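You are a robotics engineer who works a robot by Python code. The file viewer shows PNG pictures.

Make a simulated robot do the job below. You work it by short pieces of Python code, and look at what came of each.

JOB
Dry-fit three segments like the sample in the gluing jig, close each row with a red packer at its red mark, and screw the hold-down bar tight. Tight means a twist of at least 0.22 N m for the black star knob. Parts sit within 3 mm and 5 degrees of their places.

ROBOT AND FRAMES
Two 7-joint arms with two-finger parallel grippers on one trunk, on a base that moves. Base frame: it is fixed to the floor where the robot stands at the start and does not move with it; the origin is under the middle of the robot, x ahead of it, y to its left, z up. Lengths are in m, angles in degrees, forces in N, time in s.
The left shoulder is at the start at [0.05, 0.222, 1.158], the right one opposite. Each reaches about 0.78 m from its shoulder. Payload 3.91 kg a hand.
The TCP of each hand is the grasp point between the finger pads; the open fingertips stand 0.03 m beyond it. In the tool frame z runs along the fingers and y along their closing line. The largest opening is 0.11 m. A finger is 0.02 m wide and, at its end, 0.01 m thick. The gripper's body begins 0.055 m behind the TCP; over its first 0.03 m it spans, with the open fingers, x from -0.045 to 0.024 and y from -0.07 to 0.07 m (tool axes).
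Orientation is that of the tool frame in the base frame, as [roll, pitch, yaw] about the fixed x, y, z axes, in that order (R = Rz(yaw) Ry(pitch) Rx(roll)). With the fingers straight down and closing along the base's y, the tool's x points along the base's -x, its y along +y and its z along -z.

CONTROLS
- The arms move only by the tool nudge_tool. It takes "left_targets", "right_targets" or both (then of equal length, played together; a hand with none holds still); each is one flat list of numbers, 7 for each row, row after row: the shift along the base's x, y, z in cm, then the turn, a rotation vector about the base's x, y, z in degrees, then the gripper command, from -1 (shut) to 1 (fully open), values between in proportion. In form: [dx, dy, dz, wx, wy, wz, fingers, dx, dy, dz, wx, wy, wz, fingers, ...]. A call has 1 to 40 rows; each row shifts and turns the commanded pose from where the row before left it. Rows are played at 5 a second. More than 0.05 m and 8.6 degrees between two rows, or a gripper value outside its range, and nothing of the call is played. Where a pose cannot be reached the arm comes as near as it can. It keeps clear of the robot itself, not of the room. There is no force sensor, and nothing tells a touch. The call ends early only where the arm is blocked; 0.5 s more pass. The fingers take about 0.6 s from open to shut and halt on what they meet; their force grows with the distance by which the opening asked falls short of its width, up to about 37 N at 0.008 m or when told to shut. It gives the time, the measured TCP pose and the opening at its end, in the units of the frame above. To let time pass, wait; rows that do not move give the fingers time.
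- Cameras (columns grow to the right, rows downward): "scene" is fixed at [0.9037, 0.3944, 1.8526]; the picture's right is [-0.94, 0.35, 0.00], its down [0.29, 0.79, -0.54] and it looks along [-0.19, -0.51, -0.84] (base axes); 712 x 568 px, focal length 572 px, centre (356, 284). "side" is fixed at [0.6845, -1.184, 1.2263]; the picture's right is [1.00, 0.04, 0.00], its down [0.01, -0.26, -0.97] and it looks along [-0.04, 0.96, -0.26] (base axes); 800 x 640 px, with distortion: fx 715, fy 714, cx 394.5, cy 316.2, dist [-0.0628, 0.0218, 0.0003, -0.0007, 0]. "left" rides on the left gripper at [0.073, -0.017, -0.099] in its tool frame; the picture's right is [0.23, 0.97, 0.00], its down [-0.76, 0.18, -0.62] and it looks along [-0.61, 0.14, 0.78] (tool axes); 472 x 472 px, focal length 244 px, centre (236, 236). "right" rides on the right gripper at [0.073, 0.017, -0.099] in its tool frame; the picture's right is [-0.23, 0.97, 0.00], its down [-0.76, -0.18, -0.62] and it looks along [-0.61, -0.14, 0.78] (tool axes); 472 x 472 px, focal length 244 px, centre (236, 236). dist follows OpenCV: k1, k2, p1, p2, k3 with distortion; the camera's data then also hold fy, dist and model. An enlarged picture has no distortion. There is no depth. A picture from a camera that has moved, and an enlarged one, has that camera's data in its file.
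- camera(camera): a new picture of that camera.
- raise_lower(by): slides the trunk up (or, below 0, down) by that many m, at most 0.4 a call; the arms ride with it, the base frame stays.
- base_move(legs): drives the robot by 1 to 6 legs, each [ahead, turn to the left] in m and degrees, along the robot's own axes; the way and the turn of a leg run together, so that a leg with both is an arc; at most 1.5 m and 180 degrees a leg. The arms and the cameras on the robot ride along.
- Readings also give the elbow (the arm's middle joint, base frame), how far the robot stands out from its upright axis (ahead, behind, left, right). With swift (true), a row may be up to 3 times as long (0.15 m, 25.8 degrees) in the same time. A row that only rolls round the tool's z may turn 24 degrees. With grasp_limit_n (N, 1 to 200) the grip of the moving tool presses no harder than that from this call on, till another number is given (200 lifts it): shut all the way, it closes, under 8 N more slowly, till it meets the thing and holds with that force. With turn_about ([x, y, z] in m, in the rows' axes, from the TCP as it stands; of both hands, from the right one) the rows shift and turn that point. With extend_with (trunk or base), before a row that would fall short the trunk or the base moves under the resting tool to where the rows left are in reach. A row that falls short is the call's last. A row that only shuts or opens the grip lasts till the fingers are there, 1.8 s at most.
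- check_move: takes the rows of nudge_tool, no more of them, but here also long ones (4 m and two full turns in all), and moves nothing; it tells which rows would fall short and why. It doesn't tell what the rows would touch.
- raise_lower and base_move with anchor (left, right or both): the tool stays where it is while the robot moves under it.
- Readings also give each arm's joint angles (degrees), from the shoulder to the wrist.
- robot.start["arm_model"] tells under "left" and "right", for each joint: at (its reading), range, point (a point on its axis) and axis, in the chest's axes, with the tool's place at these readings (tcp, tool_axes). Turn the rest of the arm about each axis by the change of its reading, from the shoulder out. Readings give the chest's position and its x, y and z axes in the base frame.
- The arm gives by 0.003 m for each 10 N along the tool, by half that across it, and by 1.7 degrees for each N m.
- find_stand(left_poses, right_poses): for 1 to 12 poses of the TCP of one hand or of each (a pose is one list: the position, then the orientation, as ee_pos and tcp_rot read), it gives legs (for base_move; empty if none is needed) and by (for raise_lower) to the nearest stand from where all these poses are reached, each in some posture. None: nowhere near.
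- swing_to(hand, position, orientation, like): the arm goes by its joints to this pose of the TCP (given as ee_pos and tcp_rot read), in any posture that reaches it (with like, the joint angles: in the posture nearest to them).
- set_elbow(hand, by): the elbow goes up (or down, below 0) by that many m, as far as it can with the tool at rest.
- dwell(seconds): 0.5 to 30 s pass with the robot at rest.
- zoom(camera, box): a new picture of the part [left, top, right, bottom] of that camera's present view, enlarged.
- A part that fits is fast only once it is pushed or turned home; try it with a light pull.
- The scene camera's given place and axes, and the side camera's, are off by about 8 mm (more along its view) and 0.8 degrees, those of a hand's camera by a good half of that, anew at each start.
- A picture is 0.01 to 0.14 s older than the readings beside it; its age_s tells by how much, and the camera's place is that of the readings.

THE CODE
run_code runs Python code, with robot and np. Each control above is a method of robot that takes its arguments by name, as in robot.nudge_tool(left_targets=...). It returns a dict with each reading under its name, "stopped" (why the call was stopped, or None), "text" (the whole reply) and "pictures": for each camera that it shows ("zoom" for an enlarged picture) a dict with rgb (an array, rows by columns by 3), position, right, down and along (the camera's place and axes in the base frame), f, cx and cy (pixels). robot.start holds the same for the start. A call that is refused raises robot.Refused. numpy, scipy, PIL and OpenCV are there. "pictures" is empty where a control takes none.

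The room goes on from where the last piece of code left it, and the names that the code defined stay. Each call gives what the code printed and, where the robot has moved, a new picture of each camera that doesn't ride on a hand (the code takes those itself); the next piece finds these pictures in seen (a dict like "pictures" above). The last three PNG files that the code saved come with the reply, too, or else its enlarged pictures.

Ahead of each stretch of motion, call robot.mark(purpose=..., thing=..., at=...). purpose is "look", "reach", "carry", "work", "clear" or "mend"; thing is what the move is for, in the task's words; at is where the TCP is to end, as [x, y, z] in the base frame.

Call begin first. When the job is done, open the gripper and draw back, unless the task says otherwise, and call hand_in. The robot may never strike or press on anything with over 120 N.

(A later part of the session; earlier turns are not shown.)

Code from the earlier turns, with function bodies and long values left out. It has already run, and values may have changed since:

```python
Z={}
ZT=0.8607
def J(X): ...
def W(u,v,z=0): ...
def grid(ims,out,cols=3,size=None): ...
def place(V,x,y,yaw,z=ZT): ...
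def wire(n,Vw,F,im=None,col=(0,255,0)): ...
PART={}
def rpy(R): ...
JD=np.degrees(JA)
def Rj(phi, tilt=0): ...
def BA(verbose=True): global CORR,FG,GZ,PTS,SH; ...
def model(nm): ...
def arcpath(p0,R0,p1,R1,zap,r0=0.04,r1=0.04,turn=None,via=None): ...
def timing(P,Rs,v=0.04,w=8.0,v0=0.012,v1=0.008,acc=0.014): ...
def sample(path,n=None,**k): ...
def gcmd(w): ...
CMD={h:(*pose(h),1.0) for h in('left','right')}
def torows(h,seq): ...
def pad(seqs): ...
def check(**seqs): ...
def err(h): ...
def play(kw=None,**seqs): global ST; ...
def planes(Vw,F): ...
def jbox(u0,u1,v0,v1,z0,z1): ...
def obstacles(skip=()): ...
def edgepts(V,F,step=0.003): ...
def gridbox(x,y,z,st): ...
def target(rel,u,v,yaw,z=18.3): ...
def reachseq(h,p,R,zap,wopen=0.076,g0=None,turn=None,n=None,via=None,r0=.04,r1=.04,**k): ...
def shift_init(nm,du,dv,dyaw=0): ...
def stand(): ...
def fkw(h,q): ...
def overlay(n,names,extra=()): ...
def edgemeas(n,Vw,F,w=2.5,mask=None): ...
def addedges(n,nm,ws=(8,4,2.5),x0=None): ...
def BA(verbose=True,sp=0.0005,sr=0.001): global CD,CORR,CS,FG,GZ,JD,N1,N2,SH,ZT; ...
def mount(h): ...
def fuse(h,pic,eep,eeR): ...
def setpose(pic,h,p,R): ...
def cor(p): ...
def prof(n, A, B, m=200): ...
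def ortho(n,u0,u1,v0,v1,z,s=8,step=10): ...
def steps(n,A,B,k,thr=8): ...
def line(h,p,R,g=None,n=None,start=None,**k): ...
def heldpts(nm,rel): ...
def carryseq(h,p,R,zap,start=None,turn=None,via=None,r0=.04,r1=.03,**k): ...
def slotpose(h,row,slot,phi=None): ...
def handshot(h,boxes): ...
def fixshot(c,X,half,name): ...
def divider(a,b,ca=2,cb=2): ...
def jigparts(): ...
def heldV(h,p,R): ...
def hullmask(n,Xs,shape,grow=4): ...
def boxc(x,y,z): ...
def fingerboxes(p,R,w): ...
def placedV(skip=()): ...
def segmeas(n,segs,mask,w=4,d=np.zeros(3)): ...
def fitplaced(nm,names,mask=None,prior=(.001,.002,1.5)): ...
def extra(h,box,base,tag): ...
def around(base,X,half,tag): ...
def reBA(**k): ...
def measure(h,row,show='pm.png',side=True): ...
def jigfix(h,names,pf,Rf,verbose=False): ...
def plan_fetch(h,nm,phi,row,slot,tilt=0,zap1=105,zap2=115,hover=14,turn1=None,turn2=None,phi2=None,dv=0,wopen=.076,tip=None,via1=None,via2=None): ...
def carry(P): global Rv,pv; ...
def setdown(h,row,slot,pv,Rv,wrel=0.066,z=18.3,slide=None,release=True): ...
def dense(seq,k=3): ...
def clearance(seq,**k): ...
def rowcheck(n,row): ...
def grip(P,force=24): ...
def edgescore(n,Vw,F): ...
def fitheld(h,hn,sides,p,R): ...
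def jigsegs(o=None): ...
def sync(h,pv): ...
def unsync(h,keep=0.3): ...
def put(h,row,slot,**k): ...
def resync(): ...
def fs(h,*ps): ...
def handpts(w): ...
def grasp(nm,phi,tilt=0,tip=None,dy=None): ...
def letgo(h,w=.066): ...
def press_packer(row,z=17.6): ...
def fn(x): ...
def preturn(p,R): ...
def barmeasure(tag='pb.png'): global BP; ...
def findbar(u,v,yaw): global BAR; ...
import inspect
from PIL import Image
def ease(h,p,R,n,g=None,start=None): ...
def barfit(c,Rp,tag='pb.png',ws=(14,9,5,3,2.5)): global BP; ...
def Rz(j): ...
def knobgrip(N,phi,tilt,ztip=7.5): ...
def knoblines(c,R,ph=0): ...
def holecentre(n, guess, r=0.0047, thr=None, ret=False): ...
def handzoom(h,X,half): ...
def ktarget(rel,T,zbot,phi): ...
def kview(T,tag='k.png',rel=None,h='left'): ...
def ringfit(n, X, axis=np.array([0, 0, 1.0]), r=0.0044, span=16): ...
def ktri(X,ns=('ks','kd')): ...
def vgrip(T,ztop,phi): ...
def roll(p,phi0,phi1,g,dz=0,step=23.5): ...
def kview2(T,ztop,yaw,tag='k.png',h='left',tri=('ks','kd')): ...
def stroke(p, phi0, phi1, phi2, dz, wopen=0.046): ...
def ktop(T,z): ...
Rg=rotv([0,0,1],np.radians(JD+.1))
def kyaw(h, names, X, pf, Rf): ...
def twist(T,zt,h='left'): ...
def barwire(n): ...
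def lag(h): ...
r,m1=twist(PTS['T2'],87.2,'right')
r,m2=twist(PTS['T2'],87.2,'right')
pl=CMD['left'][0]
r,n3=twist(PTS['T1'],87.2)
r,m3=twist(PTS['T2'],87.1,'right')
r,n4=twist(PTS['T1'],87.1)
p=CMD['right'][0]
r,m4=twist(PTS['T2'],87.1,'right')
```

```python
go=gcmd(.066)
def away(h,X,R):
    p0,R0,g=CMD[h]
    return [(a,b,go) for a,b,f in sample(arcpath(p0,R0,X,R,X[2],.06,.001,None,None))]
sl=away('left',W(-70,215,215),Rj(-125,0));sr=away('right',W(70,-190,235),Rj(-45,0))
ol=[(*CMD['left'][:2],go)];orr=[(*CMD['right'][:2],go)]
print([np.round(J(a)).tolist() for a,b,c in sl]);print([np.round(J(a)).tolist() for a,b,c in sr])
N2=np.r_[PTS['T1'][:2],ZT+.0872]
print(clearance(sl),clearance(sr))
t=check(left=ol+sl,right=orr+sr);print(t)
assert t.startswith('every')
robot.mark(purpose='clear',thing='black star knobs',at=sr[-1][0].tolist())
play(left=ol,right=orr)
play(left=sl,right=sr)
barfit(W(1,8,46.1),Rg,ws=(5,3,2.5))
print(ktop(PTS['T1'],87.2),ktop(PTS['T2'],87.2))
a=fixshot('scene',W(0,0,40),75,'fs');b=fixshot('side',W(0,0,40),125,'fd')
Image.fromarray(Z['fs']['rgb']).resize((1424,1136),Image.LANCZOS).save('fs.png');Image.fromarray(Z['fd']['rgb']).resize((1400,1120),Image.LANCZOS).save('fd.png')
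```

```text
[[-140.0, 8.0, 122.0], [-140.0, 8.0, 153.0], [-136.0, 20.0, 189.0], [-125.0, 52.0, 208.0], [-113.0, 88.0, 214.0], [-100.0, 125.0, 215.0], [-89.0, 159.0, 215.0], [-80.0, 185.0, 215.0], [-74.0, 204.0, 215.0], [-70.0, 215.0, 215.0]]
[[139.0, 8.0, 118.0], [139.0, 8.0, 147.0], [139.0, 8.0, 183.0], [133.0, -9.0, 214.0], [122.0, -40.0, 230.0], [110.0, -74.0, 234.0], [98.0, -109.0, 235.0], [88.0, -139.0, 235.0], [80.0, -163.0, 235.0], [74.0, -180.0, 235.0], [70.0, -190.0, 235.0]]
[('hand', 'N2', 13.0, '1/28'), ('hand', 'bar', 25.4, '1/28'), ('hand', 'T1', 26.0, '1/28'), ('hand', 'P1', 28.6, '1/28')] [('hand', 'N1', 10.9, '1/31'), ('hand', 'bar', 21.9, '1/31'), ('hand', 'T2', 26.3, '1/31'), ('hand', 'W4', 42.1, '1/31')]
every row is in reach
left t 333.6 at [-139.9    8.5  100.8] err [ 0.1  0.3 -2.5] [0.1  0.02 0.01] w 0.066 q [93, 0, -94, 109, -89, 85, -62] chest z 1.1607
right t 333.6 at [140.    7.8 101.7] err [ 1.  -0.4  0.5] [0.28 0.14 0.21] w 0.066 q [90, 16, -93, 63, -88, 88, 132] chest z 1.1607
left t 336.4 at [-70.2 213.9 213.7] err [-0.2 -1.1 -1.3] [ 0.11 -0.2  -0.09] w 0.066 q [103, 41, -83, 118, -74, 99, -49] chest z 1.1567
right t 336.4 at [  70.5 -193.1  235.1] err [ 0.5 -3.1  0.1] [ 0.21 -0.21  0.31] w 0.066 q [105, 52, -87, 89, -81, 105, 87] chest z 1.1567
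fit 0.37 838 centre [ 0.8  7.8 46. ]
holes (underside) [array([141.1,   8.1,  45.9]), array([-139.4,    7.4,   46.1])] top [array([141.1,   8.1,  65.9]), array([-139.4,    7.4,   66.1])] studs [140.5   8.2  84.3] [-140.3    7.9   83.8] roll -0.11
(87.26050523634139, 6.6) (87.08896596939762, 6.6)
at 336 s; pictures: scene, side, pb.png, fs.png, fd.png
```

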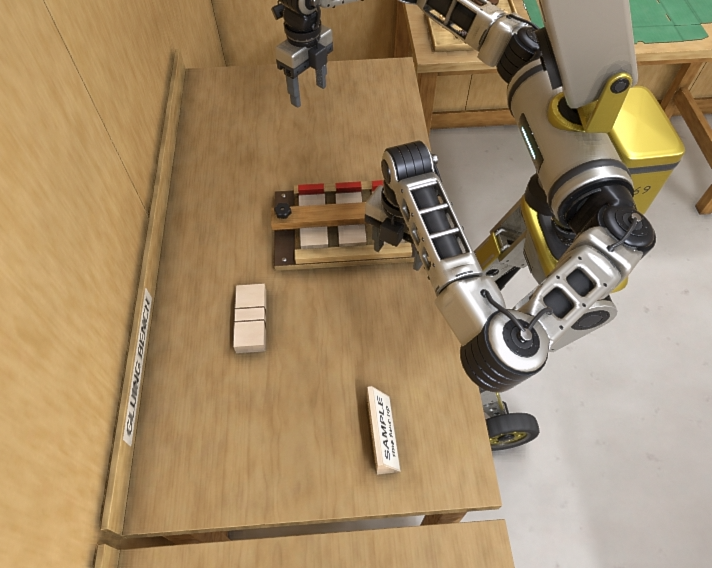

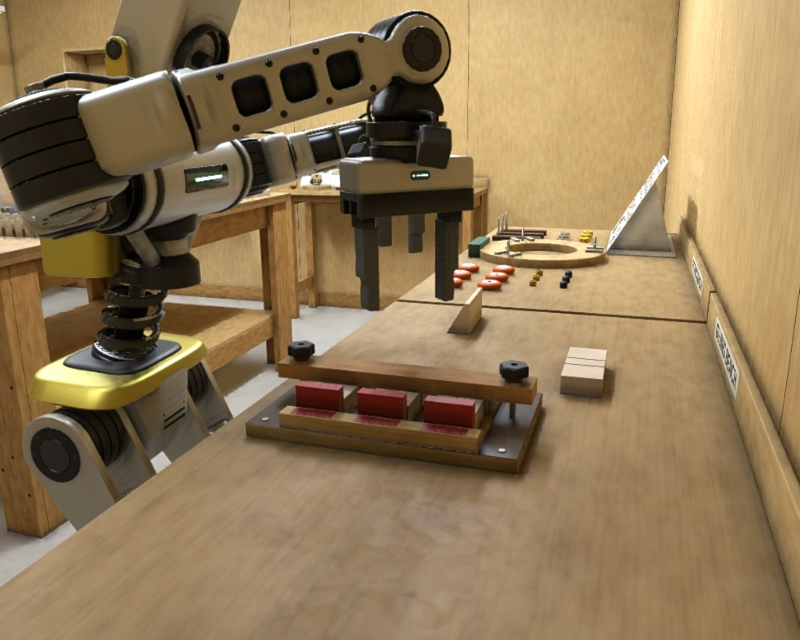

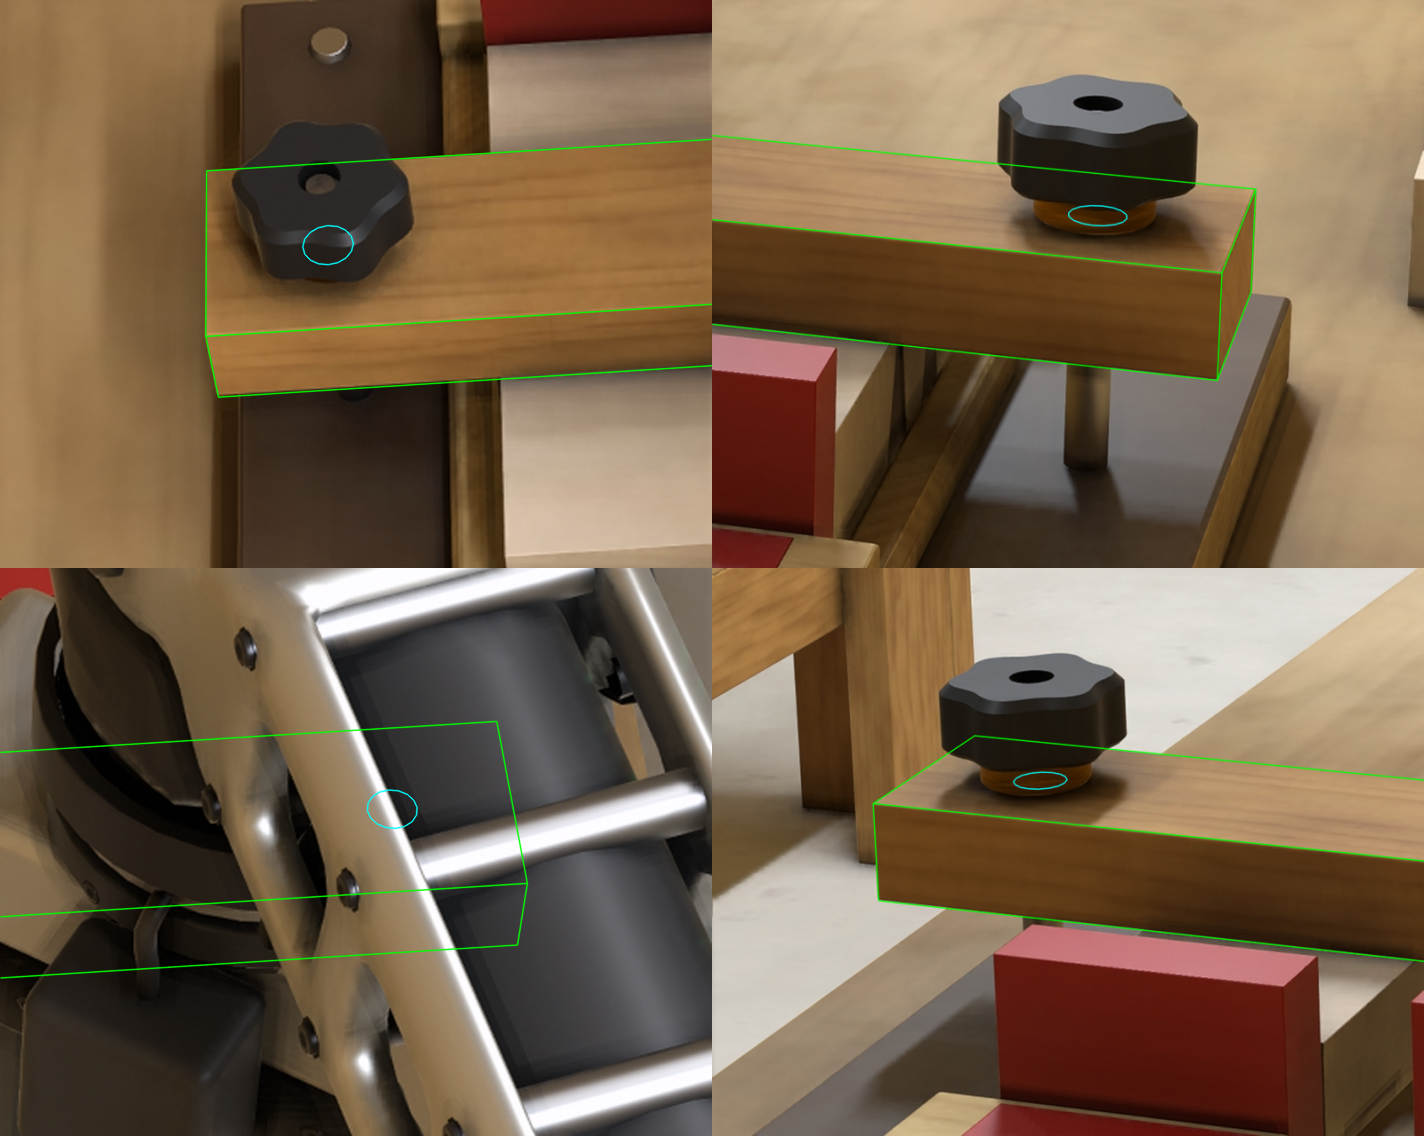

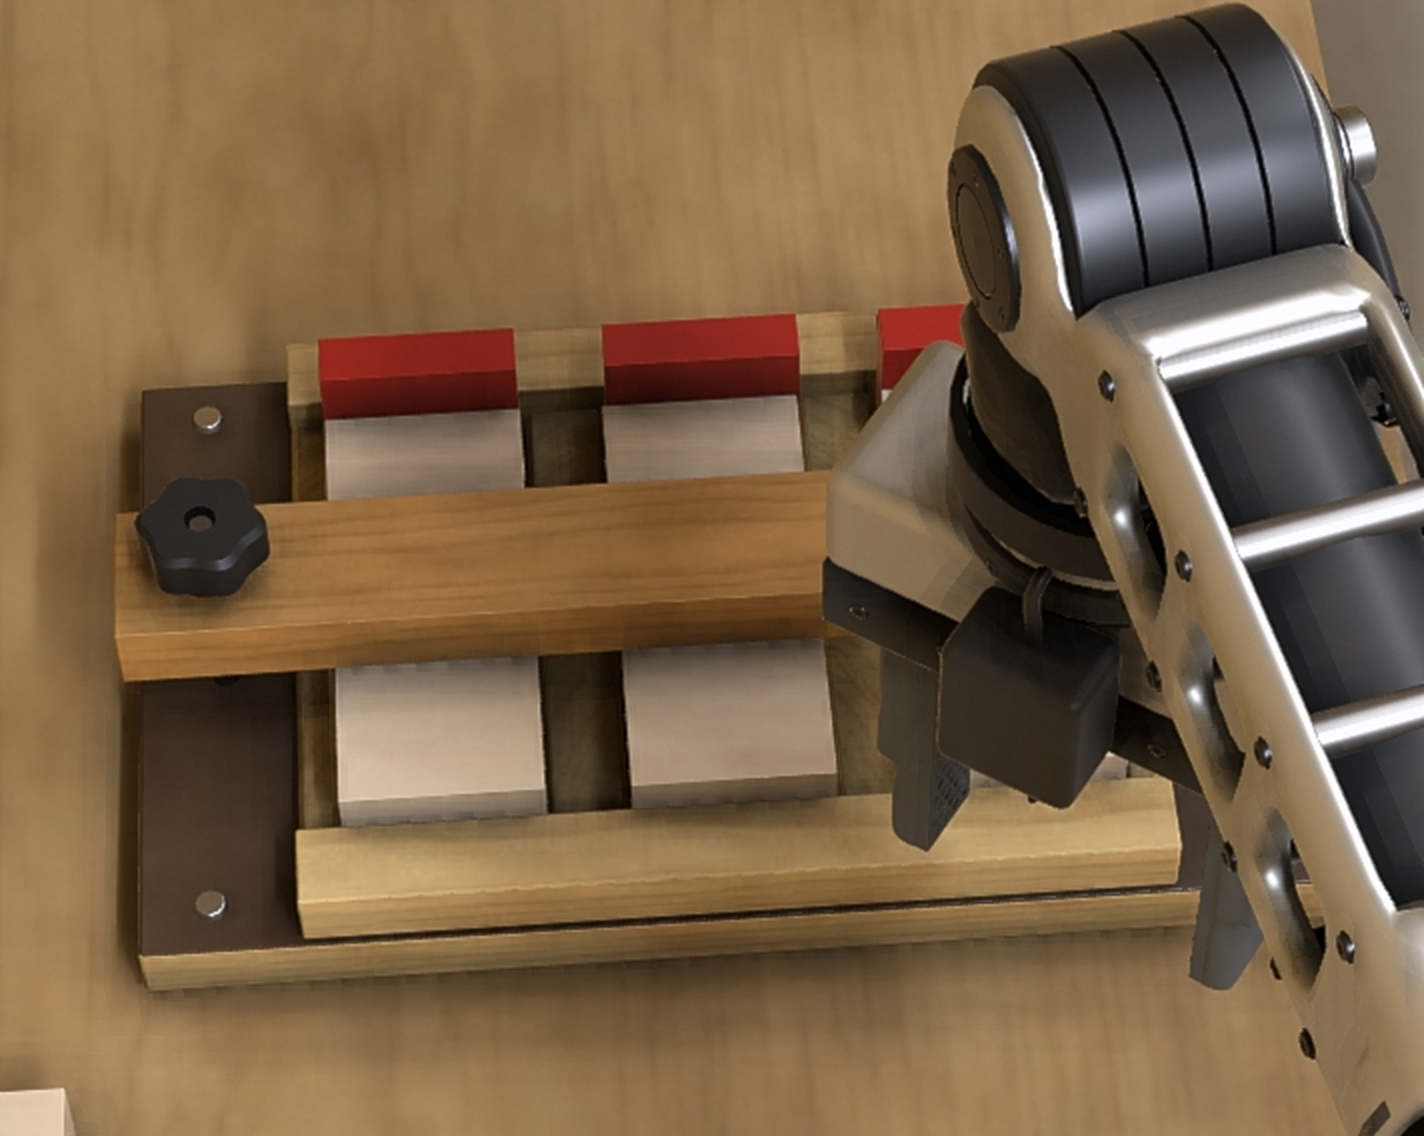

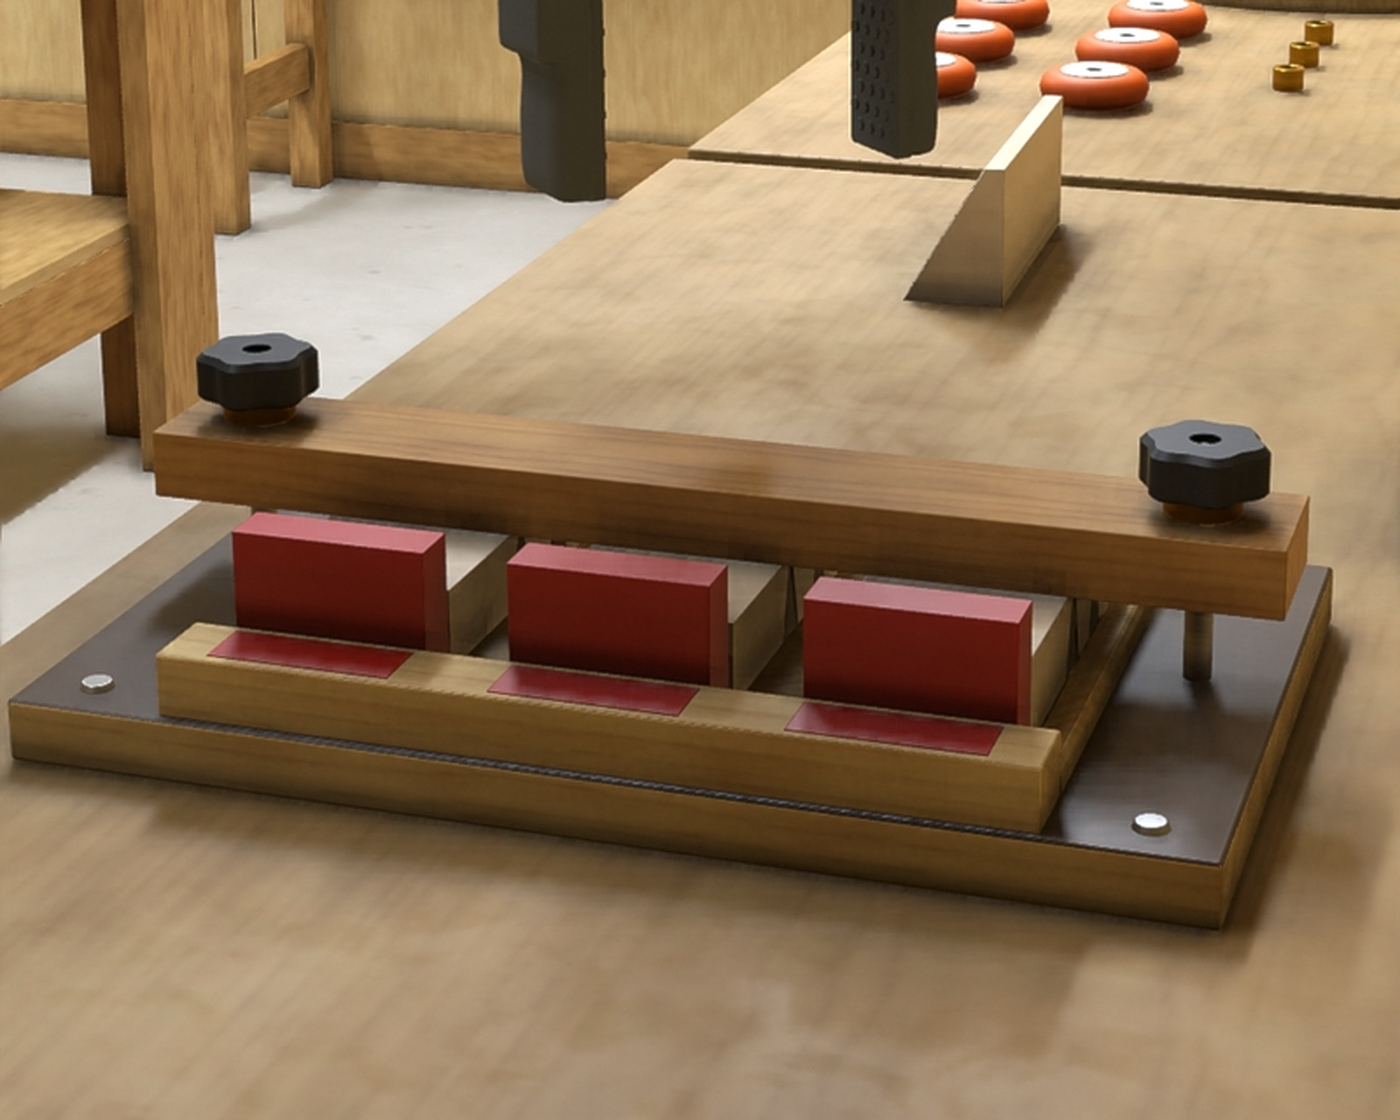

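```python
print({k:np.round(np.r_[J([*v[:2],ZT])[:2],v[2]-JD],1).tolist() for k,v in PART.items()})
def allwire(n):
    im=None
    for nm,x in PART.items():
        V,F=model(nm);P=place(V,*x[:3],x[3] if len(x)>3 else ZT)
        im=wire(n,P,F,im=im) if im is not None else wire(n,P,F)
    return im
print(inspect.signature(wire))
ns=[fixshot('side',W(u,-25,40),40,'e%d'%i) for i,u in enumerate((-70,10,90))]
nl,_,_=handzoom('left',W(-60,40,46),110);nr,_,_=handzoom('right',W(0,-20,46),110)
grid([allwire(n) for n in ns]+[Z[nl[1]]['rgb'],Z[nr[1]]['rgb'],allwire('fs')],'fin.png',3,(660,560))
```

```text
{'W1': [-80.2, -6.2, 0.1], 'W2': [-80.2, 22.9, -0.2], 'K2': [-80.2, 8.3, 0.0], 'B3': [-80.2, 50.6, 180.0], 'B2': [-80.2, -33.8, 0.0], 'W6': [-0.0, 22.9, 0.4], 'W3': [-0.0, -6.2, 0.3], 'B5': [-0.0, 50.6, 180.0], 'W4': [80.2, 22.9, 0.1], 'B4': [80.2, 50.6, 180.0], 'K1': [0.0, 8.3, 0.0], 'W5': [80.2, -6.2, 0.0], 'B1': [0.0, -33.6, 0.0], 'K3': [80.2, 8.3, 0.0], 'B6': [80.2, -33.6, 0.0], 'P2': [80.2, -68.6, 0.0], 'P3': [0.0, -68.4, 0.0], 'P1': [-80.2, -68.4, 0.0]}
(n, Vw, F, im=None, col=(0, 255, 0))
at 336 s; pictures: fin.png
```

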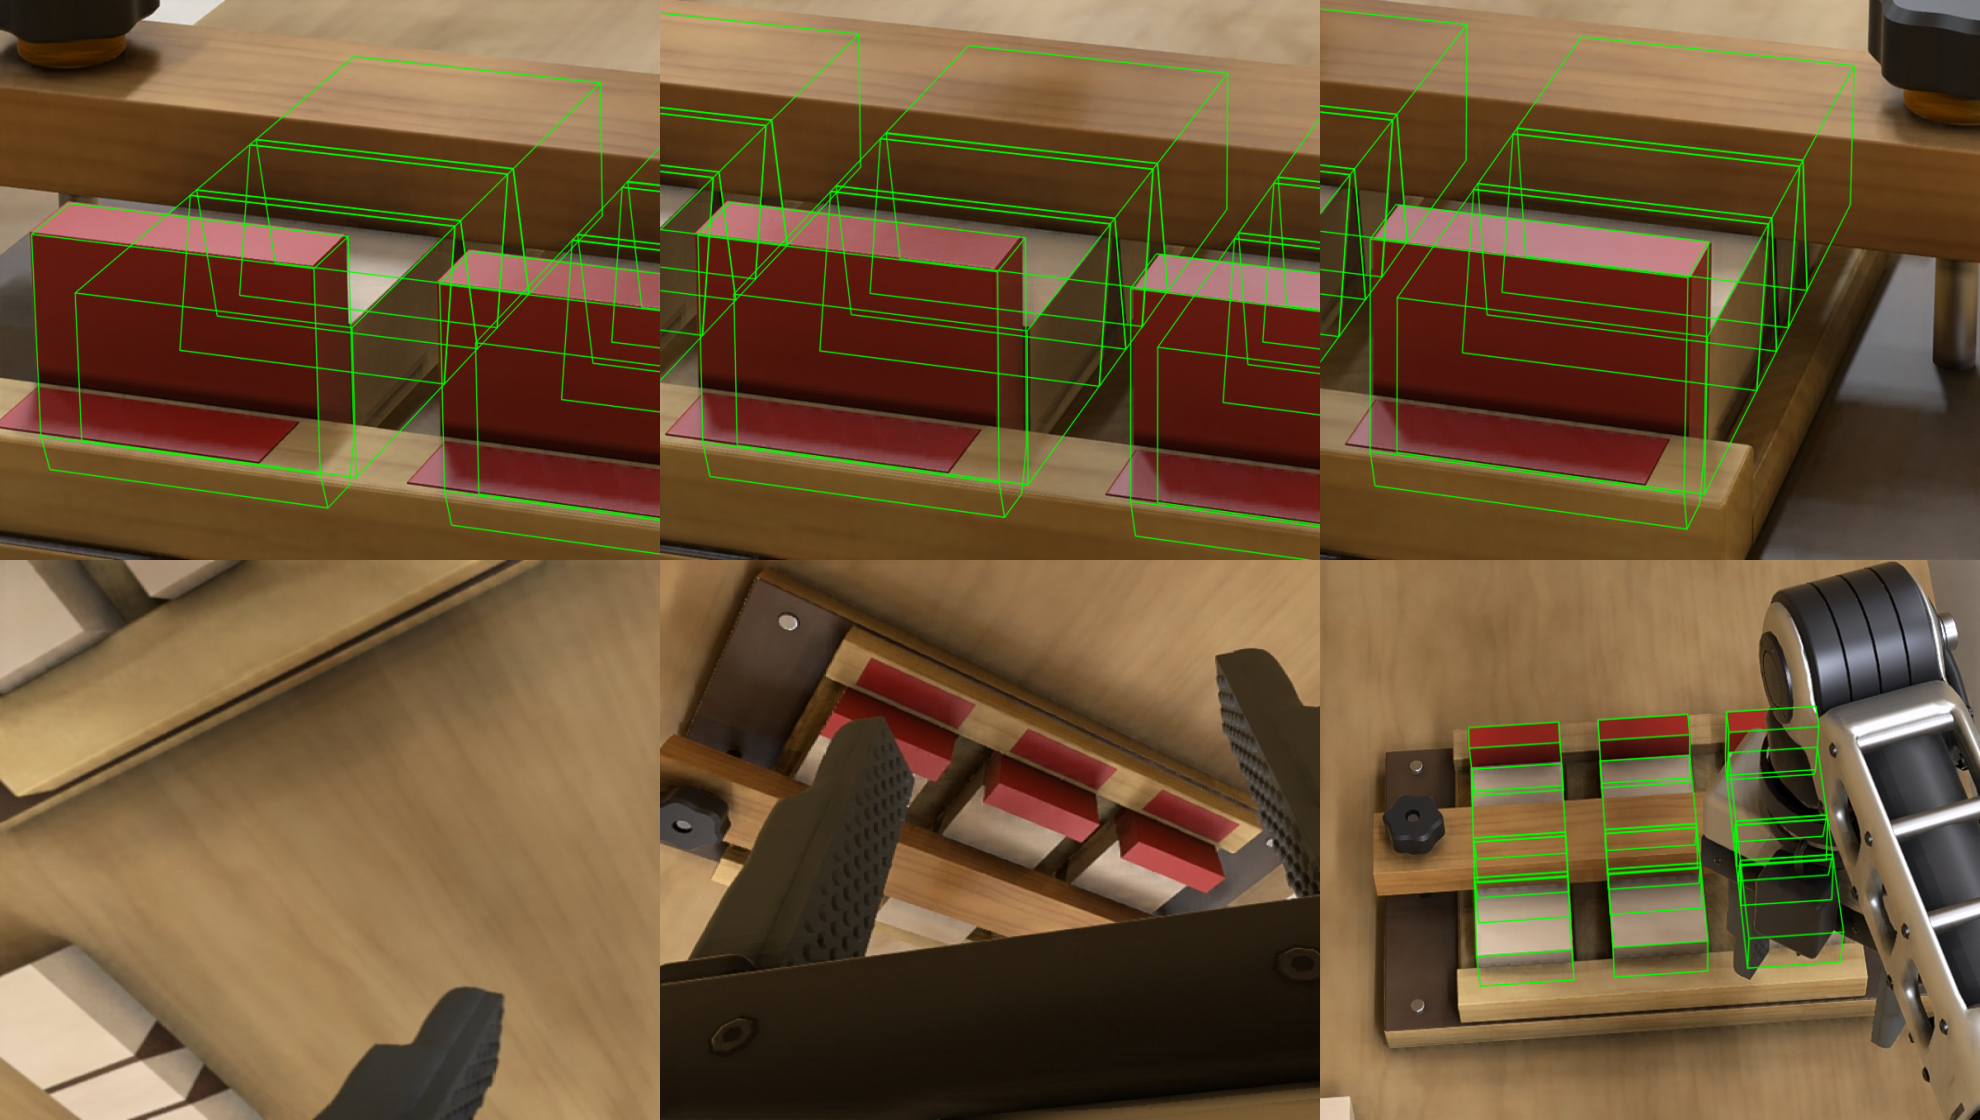

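Request:
hand_in()

```text
Handed in.
```

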